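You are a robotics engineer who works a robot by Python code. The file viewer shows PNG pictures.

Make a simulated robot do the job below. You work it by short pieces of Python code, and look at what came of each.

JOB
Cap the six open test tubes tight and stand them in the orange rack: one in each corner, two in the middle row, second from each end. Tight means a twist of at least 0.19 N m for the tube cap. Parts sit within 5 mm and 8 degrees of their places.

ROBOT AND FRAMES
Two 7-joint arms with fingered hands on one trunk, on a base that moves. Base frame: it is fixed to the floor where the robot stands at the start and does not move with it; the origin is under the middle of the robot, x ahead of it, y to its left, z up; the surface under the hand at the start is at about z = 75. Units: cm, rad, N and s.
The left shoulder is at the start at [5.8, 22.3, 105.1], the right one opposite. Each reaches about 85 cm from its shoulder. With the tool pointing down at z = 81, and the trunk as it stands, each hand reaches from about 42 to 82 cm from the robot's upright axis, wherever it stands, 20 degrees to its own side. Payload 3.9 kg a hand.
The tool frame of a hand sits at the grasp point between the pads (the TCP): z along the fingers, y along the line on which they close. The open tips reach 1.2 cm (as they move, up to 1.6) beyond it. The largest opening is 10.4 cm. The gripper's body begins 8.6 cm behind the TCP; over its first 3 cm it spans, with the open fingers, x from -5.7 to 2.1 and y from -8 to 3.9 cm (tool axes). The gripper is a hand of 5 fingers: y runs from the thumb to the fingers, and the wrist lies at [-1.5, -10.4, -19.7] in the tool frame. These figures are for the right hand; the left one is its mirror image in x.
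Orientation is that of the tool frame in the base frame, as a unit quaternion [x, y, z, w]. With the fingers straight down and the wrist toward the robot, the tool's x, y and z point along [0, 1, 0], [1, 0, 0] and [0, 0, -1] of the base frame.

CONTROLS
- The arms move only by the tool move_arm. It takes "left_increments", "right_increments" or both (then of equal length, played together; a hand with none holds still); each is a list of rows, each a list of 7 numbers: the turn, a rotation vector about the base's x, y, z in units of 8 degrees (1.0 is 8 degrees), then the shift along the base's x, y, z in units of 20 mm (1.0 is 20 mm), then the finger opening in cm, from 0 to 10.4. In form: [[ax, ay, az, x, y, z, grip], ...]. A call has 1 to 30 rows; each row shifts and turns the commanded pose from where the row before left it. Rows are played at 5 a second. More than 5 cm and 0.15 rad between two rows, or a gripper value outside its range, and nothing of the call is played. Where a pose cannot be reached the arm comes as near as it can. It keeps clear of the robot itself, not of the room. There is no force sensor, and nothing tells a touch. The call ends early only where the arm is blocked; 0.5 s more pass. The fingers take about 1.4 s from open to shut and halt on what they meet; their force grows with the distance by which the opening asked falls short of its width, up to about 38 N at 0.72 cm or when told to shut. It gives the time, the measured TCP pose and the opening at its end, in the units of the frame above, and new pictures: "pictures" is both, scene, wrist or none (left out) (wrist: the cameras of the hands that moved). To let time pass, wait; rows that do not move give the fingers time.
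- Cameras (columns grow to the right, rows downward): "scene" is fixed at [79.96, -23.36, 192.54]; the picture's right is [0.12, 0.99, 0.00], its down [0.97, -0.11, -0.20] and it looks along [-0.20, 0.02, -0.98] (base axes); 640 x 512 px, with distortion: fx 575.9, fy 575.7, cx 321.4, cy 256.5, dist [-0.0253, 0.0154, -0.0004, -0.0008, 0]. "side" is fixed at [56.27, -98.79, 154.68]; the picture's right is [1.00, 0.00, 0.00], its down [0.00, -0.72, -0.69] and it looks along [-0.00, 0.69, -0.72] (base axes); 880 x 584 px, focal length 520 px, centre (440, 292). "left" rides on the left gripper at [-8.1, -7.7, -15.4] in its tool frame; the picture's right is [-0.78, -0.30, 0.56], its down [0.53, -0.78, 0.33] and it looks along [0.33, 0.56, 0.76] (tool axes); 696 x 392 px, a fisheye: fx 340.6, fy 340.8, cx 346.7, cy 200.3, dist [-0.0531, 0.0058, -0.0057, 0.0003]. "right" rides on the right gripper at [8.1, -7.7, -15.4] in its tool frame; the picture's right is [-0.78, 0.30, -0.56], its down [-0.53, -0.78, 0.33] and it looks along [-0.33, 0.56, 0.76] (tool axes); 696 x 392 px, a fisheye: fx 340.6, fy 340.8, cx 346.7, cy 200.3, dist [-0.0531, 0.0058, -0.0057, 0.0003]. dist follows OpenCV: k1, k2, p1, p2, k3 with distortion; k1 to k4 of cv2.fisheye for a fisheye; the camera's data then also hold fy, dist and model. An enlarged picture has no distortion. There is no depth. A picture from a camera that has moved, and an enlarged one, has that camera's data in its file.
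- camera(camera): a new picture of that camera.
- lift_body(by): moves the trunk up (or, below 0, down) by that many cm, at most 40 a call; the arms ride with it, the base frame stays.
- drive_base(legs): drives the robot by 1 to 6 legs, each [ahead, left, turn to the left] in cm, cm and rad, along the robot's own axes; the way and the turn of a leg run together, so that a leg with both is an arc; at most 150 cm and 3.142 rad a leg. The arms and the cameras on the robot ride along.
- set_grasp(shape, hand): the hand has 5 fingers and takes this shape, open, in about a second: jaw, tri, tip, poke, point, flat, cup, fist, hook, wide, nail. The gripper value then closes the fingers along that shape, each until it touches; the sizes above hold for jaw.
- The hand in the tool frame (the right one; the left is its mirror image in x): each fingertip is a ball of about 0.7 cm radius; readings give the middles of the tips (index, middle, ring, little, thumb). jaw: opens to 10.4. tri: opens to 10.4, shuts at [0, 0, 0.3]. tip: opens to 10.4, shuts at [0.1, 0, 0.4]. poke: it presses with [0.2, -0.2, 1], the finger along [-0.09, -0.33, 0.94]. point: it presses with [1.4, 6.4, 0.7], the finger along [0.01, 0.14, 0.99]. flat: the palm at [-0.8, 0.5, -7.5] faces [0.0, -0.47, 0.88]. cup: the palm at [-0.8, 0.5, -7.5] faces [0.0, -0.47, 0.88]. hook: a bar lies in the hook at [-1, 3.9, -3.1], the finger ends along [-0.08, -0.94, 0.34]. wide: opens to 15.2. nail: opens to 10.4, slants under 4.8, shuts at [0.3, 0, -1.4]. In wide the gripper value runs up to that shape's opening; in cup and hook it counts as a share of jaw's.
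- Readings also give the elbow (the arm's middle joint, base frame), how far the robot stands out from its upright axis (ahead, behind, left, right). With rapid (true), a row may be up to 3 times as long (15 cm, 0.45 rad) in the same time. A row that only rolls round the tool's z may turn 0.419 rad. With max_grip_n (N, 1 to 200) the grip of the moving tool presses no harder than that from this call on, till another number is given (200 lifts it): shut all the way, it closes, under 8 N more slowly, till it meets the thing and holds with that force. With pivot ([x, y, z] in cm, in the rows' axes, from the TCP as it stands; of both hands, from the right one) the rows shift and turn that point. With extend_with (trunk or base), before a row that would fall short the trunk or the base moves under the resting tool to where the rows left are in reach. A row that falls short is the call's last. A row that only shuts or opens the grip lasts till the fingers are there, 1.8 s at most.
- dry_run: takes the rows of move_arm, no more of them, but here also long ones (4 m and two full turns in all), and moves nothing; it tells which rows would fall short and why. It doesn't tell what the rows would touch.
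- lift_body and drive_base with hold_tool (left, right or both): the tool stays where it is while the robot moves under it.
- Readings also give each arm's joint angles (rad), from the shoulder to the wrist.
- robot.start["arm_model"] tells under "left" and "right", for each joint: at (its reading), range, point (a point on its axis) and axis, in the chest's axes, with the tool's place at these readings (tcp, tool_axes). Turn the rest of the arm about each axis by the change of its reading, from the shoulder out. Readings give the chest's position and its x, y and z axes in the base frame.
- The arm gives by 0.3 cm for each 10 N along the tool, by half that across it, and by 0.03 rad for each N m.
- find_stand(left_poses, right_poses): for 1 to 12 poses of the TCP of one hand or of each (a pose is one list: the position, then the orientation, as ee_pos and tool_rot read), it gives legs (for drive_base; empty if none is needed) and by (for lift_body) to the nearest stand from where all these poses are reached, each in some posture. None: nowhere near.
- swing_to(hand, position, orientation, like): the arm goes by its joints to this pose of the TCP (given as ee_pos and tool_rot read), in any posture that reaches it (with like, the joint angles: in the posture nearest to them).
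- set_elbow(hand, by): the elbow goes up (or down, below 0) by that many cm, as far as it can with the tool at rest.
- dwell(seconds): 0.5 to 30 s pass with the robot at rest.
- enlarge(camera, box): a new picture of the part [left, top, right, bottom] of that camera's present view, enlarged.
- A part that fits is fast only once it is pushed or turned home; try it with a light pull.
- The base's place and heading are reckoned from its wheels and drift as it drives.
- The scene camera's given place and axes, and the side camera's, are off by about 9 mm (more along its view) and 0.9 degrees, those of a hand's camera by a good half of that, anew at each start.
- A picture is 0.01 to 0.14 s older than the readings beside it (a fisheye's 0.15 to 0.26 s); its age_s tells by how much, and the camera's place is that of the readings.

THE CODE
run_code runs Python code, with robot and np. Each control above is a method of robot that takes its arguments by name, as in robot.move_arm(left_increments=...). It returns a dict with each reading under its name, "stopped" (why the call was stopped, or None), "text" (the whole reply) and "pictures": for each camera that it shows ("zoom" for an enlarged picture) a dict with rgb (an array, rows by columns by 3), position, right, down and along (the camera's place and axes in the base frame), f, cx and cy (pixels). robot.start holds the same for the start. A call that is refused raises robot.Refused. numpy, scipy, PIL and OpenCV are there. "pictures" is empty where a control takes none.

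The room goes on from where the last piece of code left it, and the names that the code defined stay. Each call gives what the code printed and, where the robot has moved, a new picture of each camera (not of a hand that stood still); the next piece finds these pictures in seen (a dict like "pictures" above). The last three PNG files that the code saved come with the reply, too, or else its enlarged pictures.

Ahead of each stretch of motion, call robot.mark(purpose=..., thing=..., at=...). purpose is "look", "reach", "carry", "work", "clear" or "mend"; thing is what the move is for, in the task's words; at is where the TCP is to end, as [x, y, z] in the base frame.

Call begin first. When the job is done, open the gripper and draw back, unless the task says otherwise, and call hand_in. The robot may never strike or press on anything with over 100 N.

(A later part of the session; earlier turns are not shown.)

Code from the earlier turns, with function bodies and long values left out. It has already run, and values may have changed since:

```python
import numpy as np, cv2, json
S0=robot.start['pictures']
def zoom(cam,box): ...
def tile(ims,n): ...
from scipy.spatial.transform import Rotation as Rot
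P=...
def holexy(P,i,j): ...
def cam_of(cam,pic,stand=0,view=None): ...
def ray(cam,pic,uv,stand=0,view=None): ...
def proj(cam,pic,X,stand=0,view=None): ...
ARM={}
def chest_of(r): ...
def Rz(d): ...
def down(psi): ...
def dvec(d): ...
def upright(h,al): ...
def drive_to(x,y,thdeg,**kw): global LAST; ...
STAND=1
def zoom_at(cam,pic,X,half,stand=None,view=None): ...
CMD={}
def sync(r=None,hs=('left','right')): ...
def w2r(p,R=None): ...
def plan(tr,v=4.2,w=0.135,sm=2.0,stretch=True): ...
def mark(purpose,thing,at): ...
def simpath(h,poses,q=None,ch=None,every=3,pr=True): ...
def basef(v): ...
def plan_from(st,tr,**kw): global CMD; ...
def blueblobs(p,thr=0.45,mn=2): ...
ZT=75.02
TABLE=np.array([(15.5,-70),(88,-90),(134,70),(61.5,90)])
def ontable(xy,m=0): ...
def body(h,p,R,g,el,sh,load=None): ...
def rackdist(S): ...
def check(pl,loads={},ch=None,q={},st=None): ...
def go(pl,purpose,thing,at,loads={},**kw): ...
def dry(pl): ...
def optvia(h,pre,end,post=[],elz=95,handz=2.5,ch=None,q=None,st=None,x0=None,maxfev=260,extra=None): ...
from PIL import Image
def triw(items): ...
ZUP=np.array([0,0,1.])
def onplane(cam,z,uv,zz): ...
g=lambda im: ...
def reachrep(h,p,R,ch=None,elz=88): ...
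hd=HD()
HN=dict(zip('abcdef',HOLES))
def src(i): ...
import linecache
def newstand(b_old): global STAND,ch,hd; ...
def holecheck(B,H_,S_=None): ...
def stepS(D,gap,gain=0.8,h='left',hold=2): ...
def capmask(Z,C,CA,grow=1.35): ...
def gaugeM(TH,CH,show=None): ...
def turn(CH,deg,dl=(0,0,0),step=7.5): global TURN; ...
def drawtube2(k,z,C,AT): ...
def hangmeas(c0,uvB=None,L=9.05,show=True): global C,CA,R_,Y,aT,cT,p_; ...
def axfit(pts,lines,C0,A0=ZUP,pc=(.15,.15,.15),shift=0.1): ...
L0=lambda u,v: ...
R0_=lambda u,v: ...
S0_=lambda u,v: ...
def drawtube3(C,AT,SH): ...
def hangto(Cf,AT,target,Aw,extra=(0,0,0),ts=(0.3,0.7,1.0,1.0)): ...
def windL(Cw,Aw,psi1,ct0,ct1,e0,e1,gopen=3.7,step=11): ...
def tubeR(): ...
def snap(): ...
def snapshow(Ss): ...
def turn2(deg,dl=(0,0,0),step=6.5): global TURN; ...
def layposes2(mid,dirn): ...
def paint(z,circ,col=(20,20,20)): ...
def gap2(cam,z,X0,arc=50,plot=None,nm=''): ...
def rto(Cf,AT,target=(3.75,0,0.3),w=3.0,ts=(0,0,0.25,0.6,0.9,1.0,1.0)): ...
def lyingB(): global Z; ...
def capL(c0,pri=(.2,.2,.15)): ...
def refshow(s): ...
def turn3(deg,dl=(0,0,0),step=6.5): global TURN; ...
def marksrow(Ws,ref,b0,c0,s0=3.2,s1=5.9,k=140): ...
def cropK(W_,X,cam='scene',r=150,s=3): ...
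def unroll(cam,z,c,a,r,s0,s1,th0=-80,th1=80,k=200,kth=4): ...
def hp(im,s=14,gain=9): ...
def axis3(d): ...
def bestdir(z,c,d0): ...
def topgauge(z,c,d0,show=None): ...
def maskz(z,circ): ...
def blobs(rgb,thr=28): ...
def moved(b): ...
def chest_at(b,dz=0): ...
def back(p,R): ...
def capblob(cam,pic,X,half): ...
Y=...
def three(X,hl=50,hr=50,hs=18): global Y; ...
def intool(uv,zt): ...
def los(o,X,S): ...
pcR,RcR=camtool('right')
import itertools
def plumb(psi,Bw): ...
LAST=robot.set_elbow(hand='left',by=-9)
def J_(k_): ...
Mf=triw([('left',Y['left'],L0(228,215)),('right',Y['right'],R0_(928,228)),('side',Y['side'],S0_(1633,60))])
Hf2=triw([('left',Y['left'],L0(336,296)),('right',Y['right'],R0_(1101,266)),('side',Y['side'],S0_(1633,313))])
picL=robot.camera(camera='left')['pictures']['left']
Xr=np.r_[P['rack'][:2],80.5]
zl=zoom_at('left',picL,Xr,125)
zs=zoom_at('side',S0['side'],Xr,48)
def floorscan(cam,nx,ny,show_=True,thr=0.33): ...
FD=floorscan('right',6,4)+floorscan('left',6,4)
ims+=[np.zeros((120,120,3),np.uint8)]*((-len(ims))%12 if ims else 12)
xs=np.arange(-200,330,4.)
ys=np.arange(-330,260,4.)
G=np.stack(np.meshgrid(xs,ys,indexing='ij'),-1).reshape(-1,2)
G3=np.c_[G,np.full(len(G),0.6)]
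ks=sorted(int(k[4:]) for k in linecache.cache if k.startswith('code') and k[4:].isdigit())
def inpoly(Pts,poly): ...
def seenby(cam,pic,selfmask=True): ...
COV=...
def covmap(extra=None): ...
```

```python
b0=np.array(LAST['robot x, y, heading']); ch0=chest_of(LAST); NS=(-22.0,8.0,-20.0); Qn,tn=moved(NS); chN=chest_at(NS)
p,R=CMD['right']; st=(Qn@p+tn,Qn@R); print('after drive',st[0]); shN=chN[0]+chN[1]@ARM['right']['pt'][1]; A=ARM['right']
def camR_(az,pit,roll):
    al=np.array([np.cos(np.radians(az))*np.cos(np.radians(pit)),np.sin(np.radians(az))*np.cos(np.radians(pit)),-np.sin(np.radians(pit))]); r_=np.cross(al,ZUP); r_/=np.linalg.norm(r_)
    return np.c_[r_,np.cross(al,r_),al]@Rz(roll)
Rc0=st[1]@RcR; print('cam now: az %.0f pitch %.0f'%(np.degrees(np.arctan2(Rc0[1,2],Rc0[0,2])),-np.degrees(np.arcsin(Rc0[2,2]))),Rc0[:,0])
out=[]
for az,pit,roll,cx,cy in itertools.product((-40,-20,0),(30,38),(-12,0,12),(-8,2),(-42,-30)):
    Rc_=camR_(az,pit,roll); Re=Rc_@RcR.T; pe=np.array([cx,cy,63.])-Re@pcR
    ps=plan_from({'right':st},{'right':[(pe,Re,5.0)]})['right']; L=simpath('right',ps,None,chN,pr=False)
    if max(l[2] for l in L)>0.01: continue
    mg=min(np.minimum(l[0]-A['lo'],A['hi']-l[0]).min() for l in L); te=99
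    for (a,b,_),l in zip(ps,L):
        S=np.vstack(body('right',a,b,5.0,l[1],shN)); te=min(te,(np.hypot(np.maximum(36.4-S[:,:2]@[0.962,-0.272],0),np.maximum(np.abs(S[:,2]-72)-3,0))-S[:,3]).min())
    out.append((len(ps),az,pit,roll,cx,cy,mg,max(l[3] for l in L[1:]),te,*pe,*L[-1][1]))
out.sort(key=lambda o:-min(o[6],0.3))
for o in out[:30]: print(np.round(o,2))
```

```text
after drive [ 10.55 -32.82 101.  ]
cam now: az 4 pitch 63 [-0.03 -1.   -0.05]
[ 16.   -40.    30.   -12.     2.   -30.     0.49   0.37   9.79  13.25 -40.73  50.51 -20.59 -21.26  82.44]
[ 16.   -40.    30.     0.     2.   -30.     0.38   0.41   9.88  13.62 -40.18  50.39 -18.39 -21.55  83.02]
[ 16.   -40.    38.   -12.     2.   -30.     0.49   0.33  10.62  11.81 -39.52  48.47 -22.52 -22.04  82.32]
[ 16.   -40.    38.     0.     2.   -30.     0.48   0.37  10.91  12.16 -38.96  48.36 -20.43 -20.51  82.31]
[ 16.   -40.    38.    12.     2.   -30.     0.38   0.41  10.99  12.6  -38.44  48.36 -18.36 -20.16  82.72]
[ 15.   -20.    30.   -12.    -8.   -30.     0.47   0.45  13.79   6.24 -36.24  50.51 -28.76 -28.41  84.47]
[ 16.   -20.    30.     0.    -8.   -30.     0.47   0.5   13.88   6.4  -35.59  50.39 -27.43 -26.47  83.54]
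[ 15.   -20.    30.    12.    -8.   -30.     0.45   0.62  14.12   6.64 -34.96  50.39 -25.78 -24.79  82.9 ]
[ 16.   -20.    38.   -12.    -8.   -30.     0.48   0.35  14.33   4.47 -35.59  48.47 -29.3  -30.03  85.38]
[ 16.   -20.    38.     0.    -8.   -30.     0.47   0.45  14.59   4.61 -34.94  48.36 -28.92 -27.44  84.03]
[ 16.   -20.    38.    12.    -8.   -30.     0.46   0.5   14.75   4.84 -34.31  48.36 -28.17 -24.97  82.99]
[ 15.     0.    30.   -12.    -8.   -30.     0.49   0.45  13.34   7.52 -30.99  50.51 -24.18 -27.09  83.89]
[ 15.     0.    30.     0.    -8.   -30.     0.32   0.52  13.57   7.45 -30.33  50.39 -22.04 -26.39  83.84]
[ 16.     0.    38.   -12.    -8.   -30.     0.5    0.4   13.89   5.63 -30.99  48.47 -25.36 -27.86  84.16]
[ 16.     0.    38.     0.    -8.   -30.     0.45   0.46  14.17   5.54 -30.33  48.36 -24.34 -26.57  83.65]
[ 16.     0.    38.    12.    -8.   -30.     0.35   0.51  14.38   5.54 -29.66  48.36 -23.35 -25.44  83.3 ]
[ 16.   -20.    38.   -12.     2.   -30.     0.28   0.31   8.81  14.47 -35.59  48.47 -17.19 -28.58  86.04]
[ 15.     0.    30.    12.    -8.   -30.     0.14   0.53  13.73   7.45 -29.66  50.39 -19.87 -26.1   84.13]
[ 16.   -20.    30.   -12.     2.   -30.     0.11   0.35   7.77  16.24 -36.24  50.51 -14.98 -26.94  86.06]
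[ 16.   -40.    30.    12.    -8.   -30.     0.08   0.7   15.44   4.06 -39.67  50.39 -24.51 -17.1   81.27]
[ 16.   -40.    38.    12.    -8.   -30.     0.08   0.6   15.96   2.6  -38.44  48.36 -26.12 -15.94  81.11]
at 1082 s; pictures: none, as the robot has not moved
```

```python
NS=(-22.0,8.0,-25.0); Qn,tn=moved(NS); chN=chest_at(NS); st=(Qn@p+tn,Qn@R); shN=chN[0]+chN[1]@ARM['right']['pt'][1]
Bs=check({'right':[(p,R,5.0)]*2})
for t in np.linspace(0,1,9):
    th=np.degrees(b0[2])+(NS[2]-np.degrees(b0[2]))*t; dt=np.radians(NS[2])-b0[2]; ch_=np.array(NS[:2])-b0[:2]; k_=np.sin(dt*t/2)/np.sin(dt/2); xy=b0[:2]+k_*(Rz(np.degrees(dt*(t-1)/2))[:2,:2]@ch_)
    Q,tt=moved((xy[0],xy[1],th)); o=[]
    for h in('left','right'):
        S=np.vstack(Bs[h][-1]).copy(); S[:,:3]=S[:,:3]@Q.T+tt; o.append(round(float(rackdist(S)),1))
    print(np.round([*xy,th],1),o)
out=[]
for az,pit,roll,cx,cy in itertools.product((-58,),(32,),(-15,0),(-6,0,6),(-38,-30)):
    Rc_=camR_(az,pit,roll); Re=Rc_@RcR.T; pe=np.array([cx,cy,63.])-Re@pcR; Rm=Rot.from_rotvec(Rot.from_matrix(Re@st[1].T).as_rotvec()*0.6).as_matrix()@st[1]
    wps=[(np.r_[(st[0][:2]+pe[:2])/2+[1,-12],76],Rm,5.0),(pe,Re,5.0)]
    ps=plan_from({'right':st},{'right':wps})['right']; L=simpath('right',ps,None,chN,pr=False); mg=min(np.minimum(l[0]-A['lo'],A['hi']-l[0]).min() for l in L); te=99
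    for (a,b,_),l in zip(ps,L):
        S=np.vstack(body('right',a,b,5.0,l[1],shN)); te=min(te,(np.hypot(np.maximum(36.4-S[:,:2]@[0.962,-0.272],0),np.maximum(np.abs(S[:,2]-72)-3,0))-S[:,3]).min())
    print(np.round((len(ps),az,pit,roll,cx,cy,max(l[2] for l in L),mg,max(l[3] for l in L[1:]),te,*pe,*L[-1][1]),2))
```

```text
right: arm-table 30.4 hand-table 23.9 rack 15.5(row 0) joint margin 0.55(j4) maxdq 0.00 ikerr 0.000 end q [ 1.29  1.39 -1.05  1.97  1.75 -1.03  0.77] elbow [ 45. -30. 112.]
left-right clearance [16.3 16.3]
[25.6 21.6  9.4] [8.5, 15.5]
[20.2 18.4  5.1] [8.2, 14.6]
[14.6 15.5  0.8] [9.5, 17.3]
[ 8.8 13.1 -3.5] [11.8, 21.1]
[ 2.8 11.2 -7.8] [16.7, 27.6]
[ -3.3   9.7 -12.1] [23.0, 35.3]
[ -9.5   8.7 -16.4] [29.8, 43.6]
[-15.7   8.1 -20.7] [36.0, 52.2]
[-22.   8. -25.] [38.7, 61.0]
[ 17.   -58.    32.   -15.    -6.   -38.     0.     0.55   0.38  12.87   1.03 -51.42  50.02 -27.65 -24.63  83.01]
[ 17.   -58.    32.   -15.    -6.   -30.     0.     0.34   0.52  14.14   1.03 -43.42  50.02 -26.33 -13.67  81.12]
[ 17.   -58.    32.   -15.     0.   -38.     0.     0.28   0.33   9.89   7.03 -51.42  50.02 -20.81 -26.59  84.79]
[ 17.   -58.    32.   -15.     0.   -30.     0.     0.33   0.5   10.97   7.03 -43.42  50.02 -21.99 -15.33  81.76]
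[ 17.   -58.    32.   -15.     6.   -38.     0.07   0.34   0.31   6.54  13.03 -51.42  50.02 -18.08 -25.27  85.08]
[ 17.   -58.    32.   -15.     6.   -30.     0.     0.33   0.58   7.81  13.03 -43.42  50.02 -16.73 -18.3   83.62]
[ 17.   -58.    32.     0.    -6.   -38.     0.     0.37   0.43  12.96   1.67 -50.9   49.85 -24.42 -24.38  83.19]
[ 17.   -58.    32.     0.    -6.   -30.     0.18   0.28   0.63  14.08   1.67 -42.9   49.85 -35.88 -21.54  82.91]
[ 17.   -58.    32.     0.     0.   -38.     0.03   0.16   0.51   9.9    7.67 -50.9   49.85 -19.29 -26.34  85.12]
[ 17.   -58.    32.     0.     0.   -30.     0.     0.29   0.49  11.11   7.67 -42.9   49.85 -19.59 -15.83  82.37]
[ 17.   -58.    32.     0.     6.   -38.     0.11   0.38   0.51   6.66  13.67 -50.9   49.85 -16.15 -22.51  84.84]
[ 17.   -58.    32.     0.     6.   -30.     0.     0.11   0.56   7.92  13.67 -42.9   49.85 -15.62 -22.71  85.14]
at 1082 s; pictures: none, as the robot has not moved
```

```python
Rc_=camR_(-58,32,-15); Re=Rc_@RcR.T; pe=np.array([-6,-38,63.])-Re@pcR
b_old=list(LAST['robot x, y, heading']); mark('look','tube cap',pe); r=drive_to(*NS); print(r['stopped'],r['robot x, y, heading']); assert r['stopped'] is None
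newstand(b_old); sync(); p,R=CMD['right']; Rm=Rot.from_rotvec(Rot.from_matrix(Re@R.T).as_rotvec()*0.6).as_matrix()@R
pl=plan({'right':[(np.r_[(p[:2]+pe[:2])/2+[1,-12],76],Rm,5.0,11),(pe,Re,5.0,11)]},sm=3); L=simpath('right',pl['right'],every=4)
go(pl,'look','tube cap',pe); print(LAST['right_elbow'],LAST['right_joint angles'])
FD=floorscan('right',6,4)
ims=[g(f[3]) for f in FD][:48]; ims+=[np.zeros((120,120,3),np.uint8)]*((-len(ims))%12 if ims else 12); Image.fromarray(tile(ims,12)).save('a.png')
Image.fromarray(cv2.resize(g(robot.camera(camera='right')['pictures']['right']['rgb']),None,fx=2,fy=2,interpolation=cv2.INTER_CUBIC)).save('b.png')
```

```text
None [-21.48, 7.65, -0.441]
left cmd-read [0.01 0.17 0.02]
right cmd-read [ 0.15  0.02 -0.15]
right 0 [ 1.29  1.39 -1.05  1.97  1.75 -1.03  0.77] el [-35. -46. 112.] err 0.000 dq 0.00
right 4 [ 1.17  1.47 -1.13  1.95  1.64 -0.8   0.72] el [-38. -45. 112.] err 0.000 dq 0.09
right 8 [ 1.    1.48 -1.26  1.82  1.42 -0.42  0.76] el [-38. -45. 111.] err 0.000 dq 0.09
right 12 [ 0.68  1.36 -1.16  1.57  0.77 -0.14  1.28] el [-37. -45. 107.] err 0.000 dq 0.27
right 16 [ 0.08  1.   -0.46  1.41  0.17 -0.15  1.48] el [-38. -39.  96.] err 0.000 dq 0.11
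right 20 [-0.    0.57 -0.12  1.14 -0.14  0.02  1.3 ] el [-36. -30.  86.] err 0.000 dq 0.11
right 24 [ 0.15  0.29  0.19  0.67 -0.28  0.38  1.  ] el [-28. -25.  83.] err 0.000 dq 0.10
right 25 [ 0.16  0.28  0.21  0.63 -0.27  0.41  0.98] el [-28. -25.  83.] err 0.000 dq 0.04
rows 25 | every row is in reach
right t=1091.6 pos [  1.12 -51.49  49.84] err [ 0.09 -0.07 -0.18] rot err [-0.  0.  0.] grip 4.91
[-27.71, -24.24, 83.0] [0.166, 0.284, 0.208, 0.627, -0.276, 0.408, 0.979]
at 1092 s; pictures: scene, right, left, side, a.png, b.png
```

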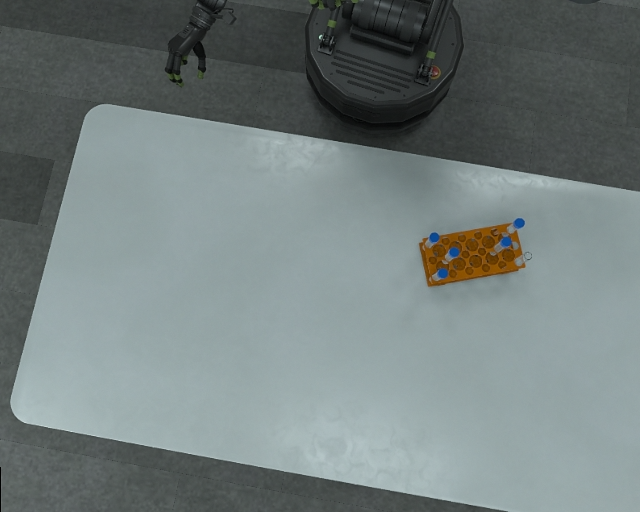

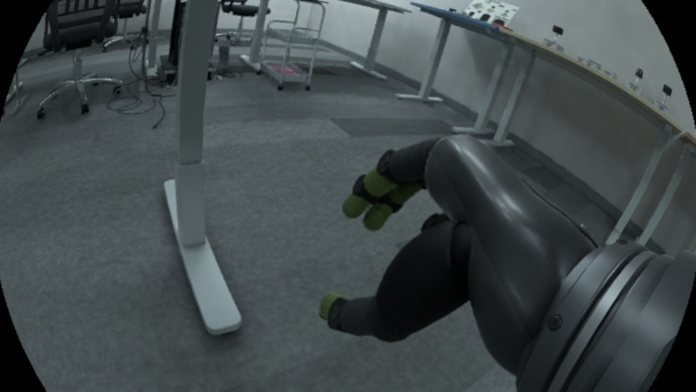

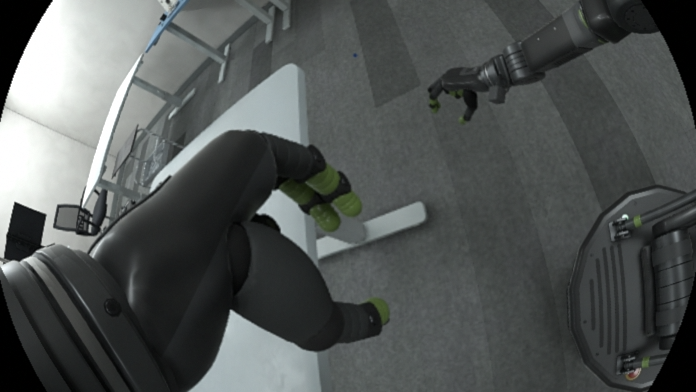

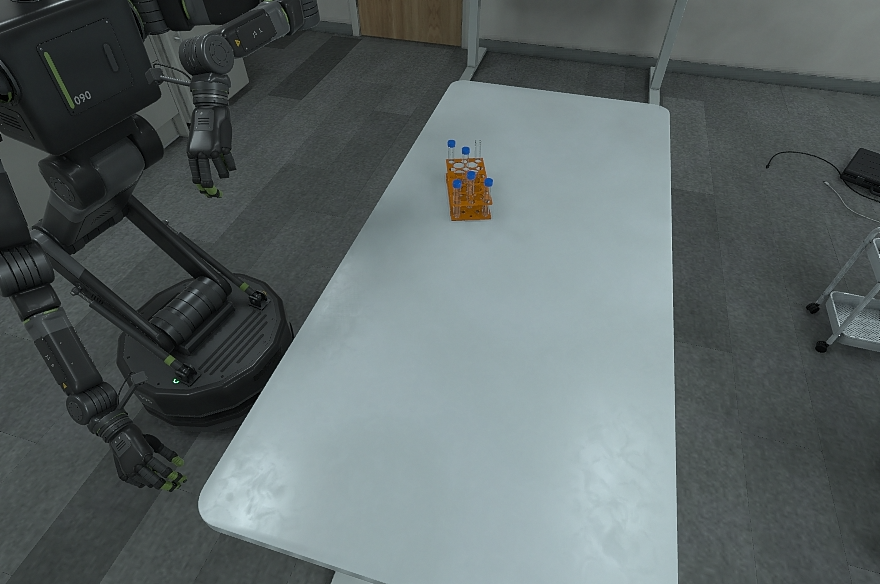

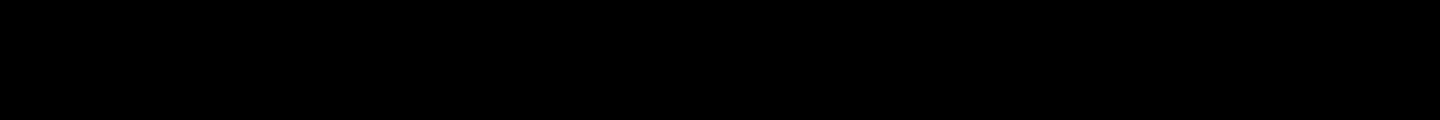

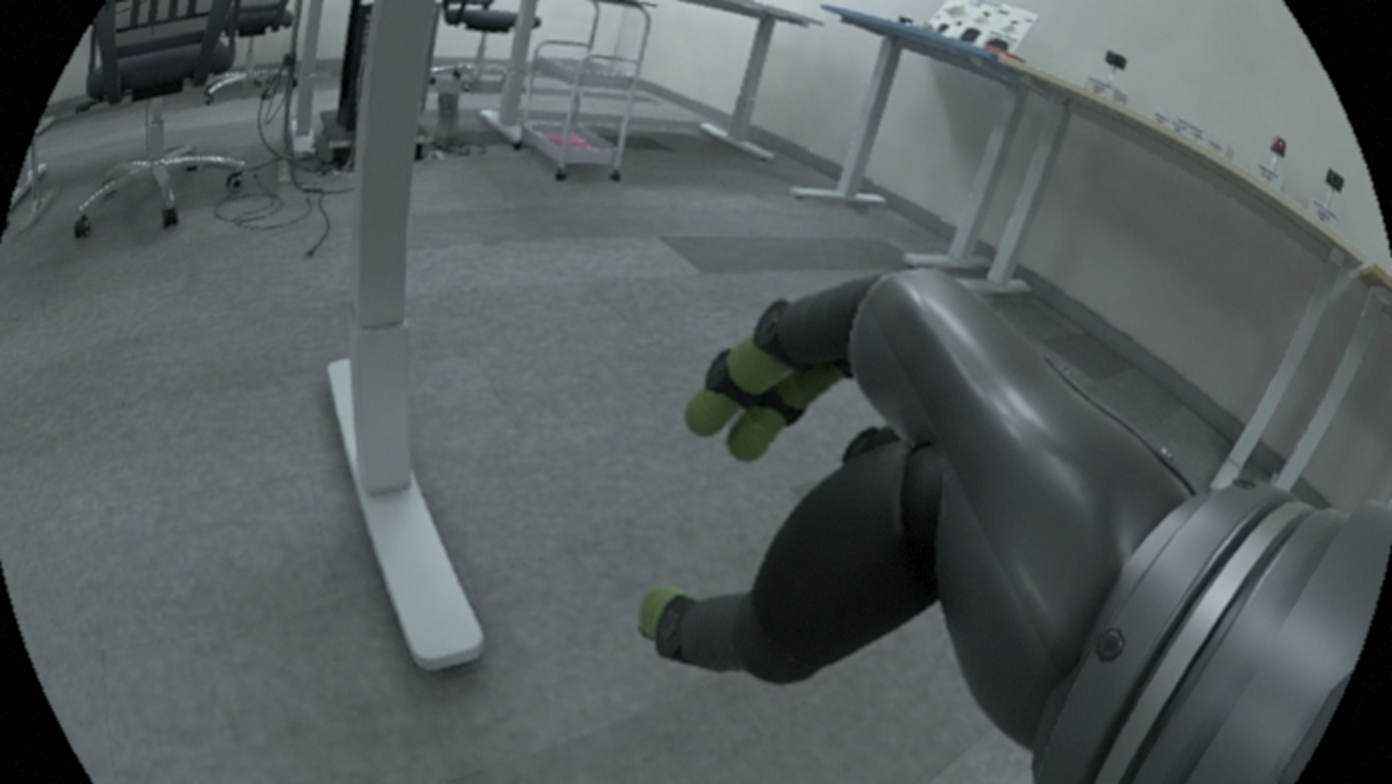

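```python
z=zoom('left',[335,35,375,75]); bl=blueblobs(z,0.33,6); print(bl,z['f']); uv=max(bl,key=lambda b:b[1])[0]; CF=onplane('left',z,uv,0.6); o,d=ray('left',z,uv,STAND); print(CF,o,np.linalg.norm(CF-o),'px per cm',z['f']/np.linalg.norm(CF-o),'elev',np.degrees(np.arcsin(-d[2])))
up=proj('left',z,np.array([CF,CF+ZUP*2]),STAND); print('up in picture',up[1]-up[0])
u,v=uv.astype(int); Image.fromarray(np.hstack([g(z['rgb']),cv2.resize(g(z['rgb'])[v-58:v+58,u-58:u+58],(696,696),interpolation=cv2.INTER_CUBIC)])).save('a.png'); print(LAST['trunk travel left (down, up)'],LAST['stands out'])
```

```text
[(array([348., 360.]), 936)] 2596.4
[  15.67 -159.81    0.6 ] [  4.27  -6.11 110.3 ] 189.17471447942705 px per cm 13.724878650642083 elev 35.44257582561235
up in picture [-17.16 -19.51]
[-25.6, 13.5] [49.4, 39.1, 40.9, 51.6]
at 1092 s; pictures: a.png
```

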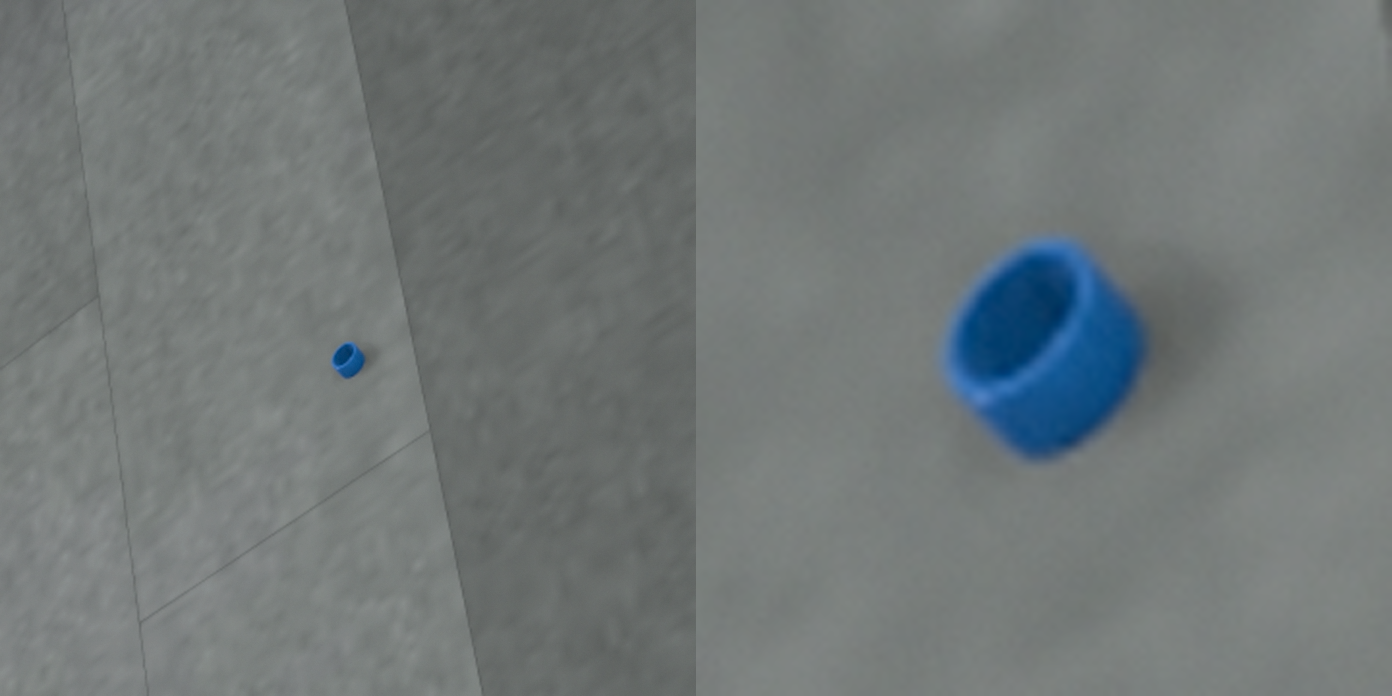

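```python
import re
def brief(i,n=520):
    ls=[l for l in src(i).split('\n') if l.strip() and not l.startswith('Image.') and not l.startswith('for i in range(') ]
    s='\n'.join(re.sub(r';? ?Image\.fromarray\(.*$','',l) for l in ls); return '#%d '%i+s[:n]
mv=[i for i in range(640,727) if re.search(r'\b(go|play|grip|shape)\(',src(i))]
print(mv)
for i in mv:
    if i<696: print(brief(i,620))
```

```text
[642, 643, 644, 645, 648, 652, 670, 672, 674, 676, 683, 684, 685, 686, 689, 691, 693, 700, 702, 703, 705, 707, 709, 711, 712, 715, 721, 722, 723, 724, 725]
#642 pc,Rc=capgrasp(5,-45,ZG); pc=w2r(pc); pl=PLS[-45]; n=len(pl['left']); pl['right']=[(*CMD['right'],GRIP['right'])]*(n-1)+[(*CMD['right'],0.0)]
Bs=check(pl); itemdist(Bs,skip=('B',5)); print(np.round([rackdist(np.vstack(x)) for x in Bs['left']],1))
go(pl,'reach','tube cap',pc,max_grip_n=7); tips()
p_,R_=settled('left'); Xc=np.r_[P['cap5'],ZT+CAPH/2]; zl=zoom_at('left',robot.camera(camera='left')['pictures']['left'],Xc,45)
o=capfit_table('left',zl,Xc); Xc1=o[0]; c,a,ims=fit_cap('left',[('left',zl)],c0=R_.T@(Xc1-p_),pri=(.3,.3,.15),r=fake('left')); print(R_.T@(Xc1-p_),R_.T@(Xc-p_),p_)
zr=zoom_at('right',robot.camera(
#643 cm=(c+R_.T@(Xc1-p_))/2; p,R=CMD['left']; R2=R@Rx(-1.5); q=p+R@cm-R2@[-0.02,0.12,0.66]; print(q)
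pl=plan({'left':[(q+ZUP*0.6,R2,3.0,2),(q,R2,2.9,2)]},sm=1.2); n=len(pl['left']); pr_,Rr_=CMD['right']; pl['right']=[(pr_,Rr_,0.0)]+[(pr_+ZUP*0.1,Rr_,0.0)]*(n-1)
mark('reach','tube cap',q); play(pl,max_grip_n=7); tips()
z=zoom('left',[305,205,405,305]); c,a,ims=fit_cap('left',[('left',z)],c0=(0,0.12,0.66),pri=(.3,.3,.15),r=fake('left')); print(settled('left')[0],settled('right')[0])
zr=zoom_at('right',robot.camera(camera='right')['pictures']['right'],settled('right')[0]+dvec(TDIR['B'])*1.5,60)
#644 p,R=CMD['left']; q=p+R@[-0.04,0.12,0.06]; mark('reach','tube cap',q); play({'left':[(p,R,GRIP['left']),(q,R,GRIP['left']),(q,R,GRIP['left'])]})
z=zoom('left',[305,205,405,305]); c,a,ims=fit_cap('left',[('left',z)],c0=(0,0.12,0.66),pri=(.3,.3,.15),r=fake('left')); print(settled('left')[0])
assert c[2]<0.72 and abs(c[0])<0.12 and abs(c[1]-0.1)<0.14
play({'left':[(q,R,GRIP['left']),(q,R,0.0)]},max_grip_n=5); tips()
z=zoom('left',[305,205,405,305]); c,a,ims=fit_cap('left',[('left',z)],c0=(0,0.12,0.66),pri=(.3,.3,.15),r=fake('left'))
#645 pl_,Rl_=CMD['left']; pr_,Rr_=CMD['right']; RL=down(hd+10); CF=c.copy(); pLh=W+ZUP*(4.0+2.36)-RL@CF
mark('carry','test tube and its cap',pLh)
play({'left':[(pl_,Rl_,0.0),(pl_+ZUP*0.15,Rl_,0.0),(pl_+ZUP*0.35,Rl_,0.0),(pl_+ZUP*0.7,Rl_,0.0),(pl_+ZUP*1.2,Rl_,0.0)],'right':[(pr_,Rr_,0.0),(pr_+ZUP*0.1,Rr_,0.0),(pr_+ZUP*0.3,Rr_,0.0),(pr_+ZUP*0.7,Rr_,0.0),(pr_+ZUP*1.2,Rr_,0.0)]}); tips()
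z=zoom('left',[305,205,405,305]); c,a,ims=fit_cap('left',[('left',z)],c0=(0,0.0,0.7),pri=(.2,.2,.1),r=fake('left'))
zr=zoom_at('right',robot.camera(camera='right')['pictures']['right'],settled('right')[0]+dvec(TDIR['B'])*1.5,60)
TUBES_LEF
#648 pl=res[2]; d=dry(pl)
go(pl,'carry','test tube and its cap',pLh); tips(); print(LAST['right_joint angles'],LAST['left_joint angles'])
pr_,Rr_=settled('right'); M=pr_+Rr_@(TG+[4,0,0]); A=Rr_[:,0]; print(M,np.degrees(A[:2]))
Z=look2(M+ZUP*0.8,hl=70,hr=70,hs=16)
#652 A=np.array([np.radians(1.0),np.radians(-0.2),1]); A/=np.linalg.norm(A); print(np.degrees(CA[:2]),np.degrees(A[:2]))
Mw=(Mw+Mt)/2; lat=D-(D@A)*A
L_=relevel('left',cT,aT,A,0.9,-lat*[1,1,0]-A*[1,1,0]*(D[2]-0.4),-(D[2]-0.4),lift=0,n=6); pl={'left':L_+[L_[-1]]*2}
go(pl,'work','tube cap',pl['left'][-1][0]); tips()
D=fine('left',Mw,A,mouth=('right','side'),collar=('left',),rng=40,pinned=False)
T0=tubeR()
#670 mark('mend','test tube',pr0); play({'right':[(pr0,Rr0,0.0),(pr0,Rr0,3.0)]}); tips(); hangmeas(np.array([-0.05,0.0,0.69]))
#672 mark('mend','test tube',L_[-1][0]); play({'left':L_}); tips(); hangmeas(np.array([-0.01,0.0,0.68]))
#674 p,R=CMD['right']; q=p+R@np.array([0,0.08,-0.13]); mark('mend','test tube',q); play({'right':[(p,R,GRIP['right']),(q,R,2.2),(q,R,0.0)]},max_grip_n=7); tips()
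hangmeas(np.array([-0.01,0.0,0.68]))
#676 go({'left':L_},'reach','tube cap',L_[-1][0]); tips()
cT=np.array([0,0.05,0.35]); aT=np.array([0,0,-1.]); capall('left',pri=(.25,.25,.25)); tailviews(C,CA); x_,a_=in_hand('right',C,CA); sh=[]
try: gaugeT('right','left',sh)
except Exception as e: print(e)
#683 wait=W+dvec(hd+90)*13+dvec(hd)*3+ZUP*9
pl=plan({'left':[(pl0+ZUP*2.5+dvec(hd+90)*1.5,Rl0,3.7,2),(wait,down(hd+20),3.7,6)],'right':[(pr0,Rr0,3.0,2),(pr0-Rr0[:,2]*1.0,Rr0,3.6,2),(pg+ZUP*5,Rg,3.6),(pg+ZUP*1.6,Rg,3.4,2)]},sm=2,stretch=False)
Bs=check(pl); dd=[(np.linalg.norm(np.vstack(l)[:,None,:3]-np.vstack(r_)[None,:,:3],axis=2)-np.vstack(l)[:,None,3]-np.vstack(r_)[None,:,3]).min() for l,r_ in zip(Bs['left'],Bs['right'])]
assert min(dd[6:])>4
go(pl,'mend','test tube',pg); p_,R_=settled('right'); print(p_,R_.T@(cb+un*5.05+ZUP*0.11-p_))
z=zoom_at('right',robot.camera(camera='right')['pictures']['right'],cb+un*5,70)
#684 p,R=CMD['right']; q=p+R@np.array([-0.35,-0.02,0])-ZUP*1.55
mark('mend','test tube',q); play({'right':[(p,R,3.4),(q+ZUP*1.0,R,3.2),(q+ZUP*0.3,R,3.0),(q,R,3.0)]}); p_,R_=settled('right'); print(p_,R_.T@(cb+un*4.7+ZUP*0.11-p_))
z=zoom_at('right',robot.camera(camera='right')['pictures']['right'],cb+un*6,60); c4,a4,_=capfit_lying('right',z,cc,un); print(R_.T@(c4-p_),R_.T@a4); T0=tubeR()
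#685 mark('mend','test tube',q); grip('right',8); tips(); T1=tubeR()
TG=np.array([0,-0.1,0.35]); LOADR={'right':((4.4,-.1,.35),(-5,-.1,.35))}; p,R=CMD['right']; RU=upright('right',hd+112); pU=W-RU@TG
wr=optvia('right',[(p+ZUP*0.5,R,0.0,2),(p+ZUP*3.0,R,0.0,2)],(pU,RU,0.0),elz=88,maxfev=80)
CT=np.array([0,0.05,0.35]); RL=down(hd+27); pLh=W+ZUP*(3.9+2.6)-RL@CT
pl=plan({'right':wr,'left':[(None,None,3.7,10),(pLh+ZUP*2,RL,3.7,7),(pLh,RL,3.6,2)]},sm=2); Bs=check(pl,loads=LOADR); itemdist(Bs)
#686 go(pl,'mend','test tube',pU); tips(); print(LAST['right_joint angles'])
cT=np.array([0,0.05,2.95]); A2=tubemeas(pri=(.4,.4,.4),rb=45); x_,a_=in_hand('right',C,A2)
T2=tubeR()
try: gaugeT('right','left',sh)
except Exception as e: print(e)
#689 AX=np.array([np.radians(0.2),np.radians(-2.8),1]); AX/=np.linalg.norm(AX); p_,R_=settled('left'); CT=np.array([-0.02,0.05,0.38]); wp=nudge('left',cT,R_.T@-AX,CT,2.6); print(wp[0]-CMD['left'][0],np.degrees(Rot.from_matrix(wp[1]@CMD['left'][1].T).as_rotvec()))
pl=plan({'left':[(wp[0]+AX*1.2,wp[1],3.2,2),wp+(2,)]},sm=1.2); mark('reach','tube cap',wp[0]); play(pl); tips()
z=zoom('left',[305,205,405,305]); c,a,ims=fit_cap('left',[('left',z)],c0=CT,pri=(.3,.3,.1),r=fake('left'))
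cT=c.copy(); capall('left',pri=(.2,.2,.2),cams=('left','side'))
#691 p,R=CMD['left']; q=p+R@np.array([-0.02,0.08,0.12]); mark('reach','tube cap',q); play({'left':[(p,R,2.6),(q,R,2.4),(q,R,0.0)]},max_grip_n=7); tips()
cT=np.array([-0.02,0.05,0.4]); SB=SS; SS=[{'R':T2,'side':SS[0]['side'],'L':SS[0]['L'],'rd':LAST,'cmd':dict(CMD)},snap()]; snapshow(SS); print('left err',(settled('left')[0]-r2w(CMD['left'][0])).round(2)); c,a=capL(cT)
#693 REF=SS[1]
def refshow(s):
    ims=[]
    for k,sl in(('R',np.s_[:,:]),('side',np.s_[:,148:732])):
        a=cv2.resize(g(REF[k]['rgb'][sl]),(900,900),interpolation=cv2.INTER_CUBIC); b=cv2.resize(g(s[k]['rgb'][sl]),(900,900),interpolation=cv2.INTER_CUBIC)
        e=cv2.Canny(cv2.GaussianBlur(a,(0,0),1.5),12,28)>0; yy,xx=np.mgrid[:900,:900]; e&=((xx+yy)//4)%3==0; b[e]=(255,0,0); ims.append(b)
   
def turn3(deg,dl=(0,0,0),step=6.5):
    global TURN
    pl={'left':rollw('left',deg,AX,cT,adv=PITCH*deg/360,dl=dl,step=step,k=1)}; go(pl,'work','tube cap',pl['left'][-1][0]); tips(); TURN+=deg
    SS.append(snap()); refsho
at 1092 s; pictures: none, as the robot has not moved
```

```python
def dryto(h,pe,Re):
    p,R=CMD[h]; rv=Rot.from_matrix(Re@R.T).as_rotvec()/np.radians(8); dp=(pe-p)/2.0; n=6
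    row=[float(v) for v in np.r_[rv,dp]/n]+[5.0]
    try: return robot.dry_run(**{h+'_increments':[row]*n})['text'].replace('\n',' | ')
    except robot.Refused as e: return 'refused '+str(e)
print(dryto('right',basef([18,-38,9]),down(hd-60)))
for z_ in(9,6,3):
  for (x,y) in((10,-40),(22,-34),(30,-26),(30,-40)):
    o=[]
    for dps in(-150,-105,-60,-15,30):
        t=dryto('right',basef([x,y,z_]),down(hd+dps)); m=re.search(r'trunk[^|]*',t); o.append((dps,m.group(0)[:42] if m else t[-42:]))
    print(z_,(x,y),o)
print(ARM['right']['lo'],ARM['right']['hi'],LAST['chest position'],LAST['chest axes'])
```

```text
right hand would fall short: row 1, 2, 3, 4, 5, 6 (row 1: joint 4 at its end (1 is at the shoulder); short by 1.1 cm and 0.017 rad; the last pose is in reach with the trunk moved by -25.0 cm; with extend_with the robot looks for a place from which the rows are in reach) | right fingertips at the last pose, as now bent (base frame): [[-20.2, -37.5, 8.5], [-21.9, -37.7, 8.5], [-23.9, -33.9, 14.4], [-25.0, -33.9, 15.1], [-21.6, -31.2, 8.5]]
9 (10, -40) [(-150, 'trunk moved by -25.0 cm; with extend_with '), (-105, 'trunk moved by -25.0 cm; with extend_with '), (-60, 'trunk moved by -25.0 cm; with extend_with '), (-15, 'trunk moved by -25.0 cm; with extend_with '), (30, 'trunk moved by -25.0 cm; with extend_with ')]
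9 (22, -34) [(-150, 'trunk moved by -25.0 cm; with extend_with '), (-105, 'trunk moved by -25.0 cm; with extend_with '), (-60, 'trunk moved by -25.0 cm; with extend_with '), (-15, 'trunk moved by -25.0 cm; with extend_with '), (30, 'trunk moved by -25.0 cm; with extend_with ')]
9 (30, -26) [(-150, 'trunk moved by -25.0 cm; with extend_with '), (-105, 'trunk moved by -25.0 cm; with extend_with '), (-60, 'trunk moved by -25.0 cm; with extend_with '), (-15, 'trunk moved by -25.0 cm; with extend_with '), (30, 'trunk moved by -25.0 cm; with extend_with ')]
9 (30, -40) [(-150, 'trunk moved by -25.0 cm; with extend_with '), (-105, 'trunk moved by -25.0 cm; with extend_with '), (-60, 'trunk moved by -25.0 cm; with extend_with '), (-15, 'trunk moved by -25.0 cm; with extend_with '), (30, 'trunk moved by -25.0 cm; with extend_with ')]
6 (10, -40) [(-150, 'trunk moved by -25.0 cm; with extend_with '), (-105, 'trunk moved by -25.0 cm; with extend_with '), (-60, 'trunk moved by -25.0 cm; with extend_with '), (-15, 'trunk moved by -25.0 cm; with extend_with '), (30, '[-29.9, -36.5, 12.1], [-32.6, -33.1, 5.6]]')]
6 (22, -34) [(-150, 'trunk moved by -25.0 cm; with extend_with '), (-105, 'trunk moved by -25.0 cm; with extend_with '), (-60, '[-19.6, -32.1, 12.1], [-16.3, -29.4, 5.5]]'), (-15, 'trunk moved by -25.0 cm; with extend_with '), (30, 'trunk moved by -25.0 cm; with extend_with ')]
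6 (30, -26) [(-150, 'trunk moved by -25.0 cm; with extend_with '), (-105, 'trunk moved by -25.0 cm; with extend_with '), (-60, ', [-9.0, -28.2, 12.1], [-5.6, -25.5, 5.5]]'), (-15, 'trunk moved by -25.0 cm; with extend_with '), (30, 'trunk moved by -25.0 cm; with extend_with ')]
6 (30, -40) [(-150, 'trunk moved by -25.0 cm; with extend_with '), (-105, 'trunk moved by -25.0 cm; with extend_with '), (-60, 'trunk moved by -25.0 cm; with extend_with '), (-15, 'trunk moved by -25.0 cm; with extend_with '), (30, 'trunk moved by -25.0 cm; with extend_with ')]
3 (10, -40) [(-150, 'trunk moved by -25.0 cm; with extend_with '), (-105, 'trunk moved by -25.0 cm; with extend_with '), (-60, 'trunk moved by -25.0 cm; with extend_with '), (-15, ' [-32.4, -35.1, 9.1], [-31.9, -30.8, 2.6]]'), (30, ' [-29.9, -36.5, 9.1], [-32.6, -33.1, 2.6]]')]
3 (22, -34) [(-150, 'trunk moved by -25.0 cm; with extend_with '), (-105, 'trunk moved by -25.0 cm; with extend_with '), (-60, ' [-19.6, -32.1, 9.1], [-16.3, -29.4, 2.5]]'), (-15, 'trunk moved by -25.0 cm; with extend_with '), (30, ' [-16.5, -36.2, 9.1], [-19.2, -32.8, 2.6]]')]
3 (30, -26) [(-150, '], [-4.9, -25.1, 9.1], [-2.2, -28.4, 2.6]]'), (-105, 'trunk moved by -25.0 cm; with extend_with '), (-60, '], [-9.0, -28.2, 9.1], [-5.6, -25.5, 2.5]]'), (-15, 'trunk moved by -25.0 cm; with extend_with '), (30, 'trunk moved by -25.0 cm; with extend_with ')]
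3 (30, -40) [(-150, ', [-10.9, -37.7, 9.1], [-8.2, -41.1, 2.6]]'), (-105, ', [-13.6, -38.5, 9.1], [-9.3, -38.9, 2.5]]'), (-60, 'trunk moved by -25.0 cm; with extend_with '), (-15, 'trunk moved by -25.0 cm; with extend_with '), (30, ' [-11.9, -45.0, 9.1], [-14.6, -41.7, 2.6]]')]
[-1.15 -0.4  -2.57  0.03 -2.86 -2.01 -3.  ] [2.97 2.57 2.57 2.51 2.86 2.01 3.  ] [-22.22, 7.96, 114.12] [[0.9013, -0.4279, -0.0681], [0.4289, 0.9033, 0.001], [0.0611, -0.0301, 0.9977]]
at 1092 s; pictures: scene, side
```

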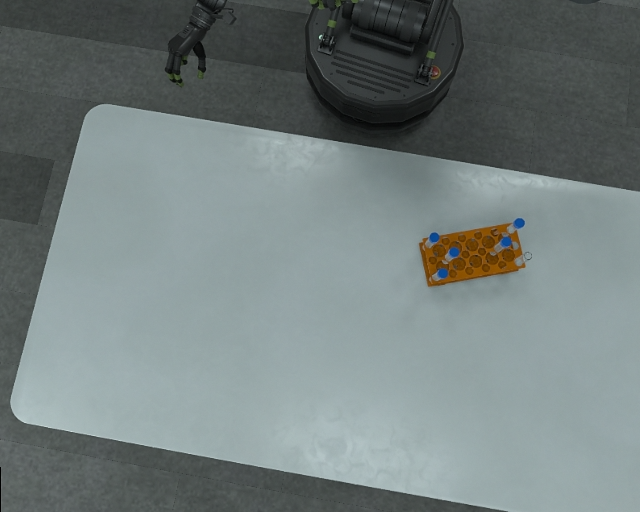

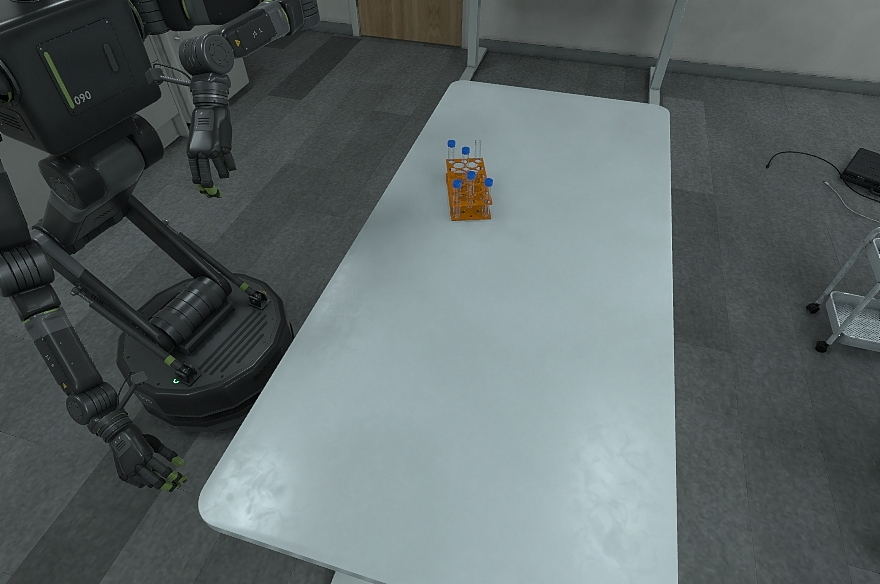

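```python
b0=np.array(LAST['robot x, y, heading']); ch0=chest_of(LAST); NS=tuple(np.r_[w2r([15.4,-20.2,0])[:2],-9.1]); Qn,tn=moved(NS); chN=chest_at(NS)
def relN(v): return np.array([NS[0],NS[1],0])+Rz(NS[2])@np.array(v,float)
WF=relN([44,-8,98]); print('hand-over centre',WF)
for dl in(-15,0,15):
    ax_=dvec(NS[2]+90+dl); print(dl,'R',reachrep('right',WF-ax_*4,upright('right',NS[2]+90+dl),chN,elz=88)[:200]); print('   L',reachrep('left',WF+ax_*4,upright('left',NS[2]-90+dl),chN,elz=92)[:200])
pR1,RR1=back(WF-dvec(NS[2]+90)*14,upright('right',NS[2]+90)); pL1,RL1=back(w2r([64.6,17.9,94.0]),down(-57))
p,R=CMD['right']; Rm=Rot.from_rotvec(Rot.from_matrix(RR1@R.T).as_rotvec()*0.3).as_matrix()@R
wr=optvia('right',[(np.r_[p[:2]+[2,-2],70],Rm,4.0,7)],(pR1,RR1,3.4,6),elz=0,handz=-99,maxfev=200,extra=lambda ps,L:6*max(0,L[-1][0][5]+0.3)+0.2*max(0,96-L[-1][1][2])+3*max(0,1.5-L[-1][0][4]))
pl=plan({'right':wr,'left':[(pL1,RL1,3.2)]},sm=3); Bs=check(pl); L=simpath('right',pl['right'],every=3); d=dry(pl)
print('right to table edge',min((np.hypot(np.maximum(36.4-S[:,:2]@[0.962,-0.272],0),np.maximum(np.abs(S[:,2]-72)-3,0))-S[:,3]).min() for S in map(np.vstack,Bs['right'])))
def sweep(Bs,NS):
    for t in np.linspace(0,1,9):
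        th=np.degrees(b0[2])+(NS[2]-np.degrees(b0[2]))*t; dt=np.radians(NS[2])-b0[2]; ch_=np.array(NS[:2])-b0[:2]; k_=np.sin(dt*t/2)/np.sin(dt/2); xy=b0[:2]+k_*(Rz(np.degrees(dt*(t-1)/2))[:2,:2]@ch_)
        Q,tt=moved((xy[0],xy[1],th)); o=[]
        for h in('left','right'):
            S=np.vstack(Bs[h][-1]).copy(); S[:,:3]=S[:,:3]@Q.T+tt; m=ontable(S[:,:2],S[:,3]+3); o.append((round(float(rackdist(S)),1),round(float(min([99]+list((S[:,2]-S[:,3]-ZT)[m]))),1)))
        print(np.round([*xy,th],1),'base-table %.0f'%-cv2.pointPolygonTest(TABLE.astype(np.float32),(float(xy[0]),float(xy[1])),True),o)
sweep(Bs,NS)
```

```text
hand-over centre [ 57.49 -34.44  98.  ]
-15 R  [00 m 0.26 q [-0.03  0.67 -0.17  2.25  1.01 -0.35  1.26] el [ 11. -62.  88.]] [01 m 0.26 q [-0.03  0.67 -0.17  2.25 -2.13  0.35 -1.88] el [ 11. -62.  88.]] [10 m 0.08 q [-1.07  2.42  0.21  2.25 -1.11
   L  [00 m 0.66 q [ 0.74  0.65 -0.96  1.85  1.98 -0.29  0.52] el [42. 17. 93.]] [01 m 0.66 q [ 1.15  0.76 -1.51  1.85  0.76  0.18  1.96] el [ 47.  19. 102.]]
0 R  [00 m 0.47 q [ 0.13  0.69 -0.16  2.04  1.78 -0.58  0.6 ] el [ 15. -63.  89.]] [01 m 0.47 q [ 0.66  1.17 -1.02  2.04  0.49  0.21  2.17] el [ 19. -73. 103.]] [10 m 0.11 q [-1.05  2.39  0.22  2.04 -1.48
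   L  [00 m 0.44 q [ 0.65  0.69 -1.01  2.07  0.07 -0.25  2.35] el [40. 19. 92.]] [01 m 0.44 q [ 1.02  0.78 -1.45  2.07  2.4   0.37  0.22] el [ 45.  20. 100.]]
15 R  [00 m 0.72 q [ 0.33  0.62 -0.19  1.79  2.01 -0.93  0.4 ] el [ 20. -62.  88.]] [01 m 0.66 q [ 1.46  1.1  -1.91  1.79  0.56  0.62  2.27] el [ 26. -73. 110.]] [10 m 0.07 q [-1.08  2.5   0.22  1.79 -1.79
   L  [00 m 0.30 q [ 1.5   0.61 -2.1   2.21 -0.69 -1.12 -2.69] el [ 52.  15. 109.]] [01 m 0.30 q [ 0.85  0.7  -1.38  2.21  2.55  0.77 -0.11] el [44. 18. 95.]]
right via [ 0.3   0.13  0.12 -0.19  0.18 -0.12] cost 8.46
left: arm-table 99.0 hand-table 17.8 rack 22.2(row 21) joint margin 0.36(j4) maxdq 0.10 ikerr 0.000 end q [ 1.59  1.53 -1.53  1.63  2.04 -1.11 -0.85] elbow [  8.  55. 114.]
right: arm-table 99.0 hand-table -27.4 rack 56.9(row 21) joint margin 0.59(j4) maxdq 0.17 ikerr 0.000 end q [ 0.74  1.38 -1.14  1.89  0.42  0.54  2.34] elbow [-37. -45. 108.]
left-right clearance [24.8 25.1 25.8 27.  28.7 30.9 33.1 33.6 33.6 33.6 33.6 33.6 33.6 33.6 33.6 33.6 33.6 33.6 33.6 33.6 33.6 33.6]
right 0 [ 0.17  0.28  0.21  0.62 -0.27  0.41  0.98] el [-28. -25.  83.] err 0.000 dq 0.01
right 3 [ 0.05  0.41  0.03  0.91 -0.25  0.25  1.25] el [-33. -26.  84.] err 0.000 dq 0.14
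right 6 [-0.03  0.75 -0.24  1.2  -0.09  0.14  1.6 ] el [-38. -33.  90.] err 0.000 dq 0.11
right 9 [-0.01  1.05 -0.4   1.43  0.05  0.12  1.85] el [-40. -39.  97.] err 0.000 dq 0.10
right 12 [ 0.11  1.29 -0.56  1.78  0.19 -0.06  2.01] el [-40. -43. 104.] err 0.000 dq 0.11
right 15 [ 0.58  1.43 -1.01  1.92  0.4   0.07  2.08] el [-39. -45. 109.] err 0.000 dq 0.17
right 18 [ 0.73  1.42 -1.14  1.9   0.39  0.41  2.29] el [-38. -45. 109.] err 0.000 dq 0.10
right 21 [ 0.74  1.38 -1.14  1.89  0.42  0.54  2.34] el [-37. -45. 108.] err 0.000 dq 0.02
rows 21 | every row is in reach
right to table edge 14.8291188059929
[-21.5   7.6 -25.3] base-table 57 [(22.2, 22.7), (56.9, 99.0)]
[-17.3   3.7 -23.2] base-table 52 [(18.8, 17.8), (54.2, 99.0)]
[-13.   -0.1 -21.2] base-table 47 [(15.5, 17.8), (51.9, 17.1)]
[ -8.6  -3.8 -19.2] base-table 41 [(12.3, 17.8), (49.9, 17.1)]
[ -4.   -7.3 -17.2] base-table 36 [(9.6, 17.8), (48.5, 15.9)]
[  0.6 -10.6 -15.2] base-table 31 [(7.8, 17.8), (47.6, 15.9)]
[  5.4 -13.8 -13.1] base-table 25 [(7.4, 17.8), (47.2, 15.9)]
[ 10.3 -16.8 -11.1] base-table 20 [(7.4, 17.8), (47.4, 15.9)]
[ 15.3 -19.6  -9.1] base-table 14 [(7.4, 17.8), (48.1, 15.9)]
at 1092 s; pictures: scene, side
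```

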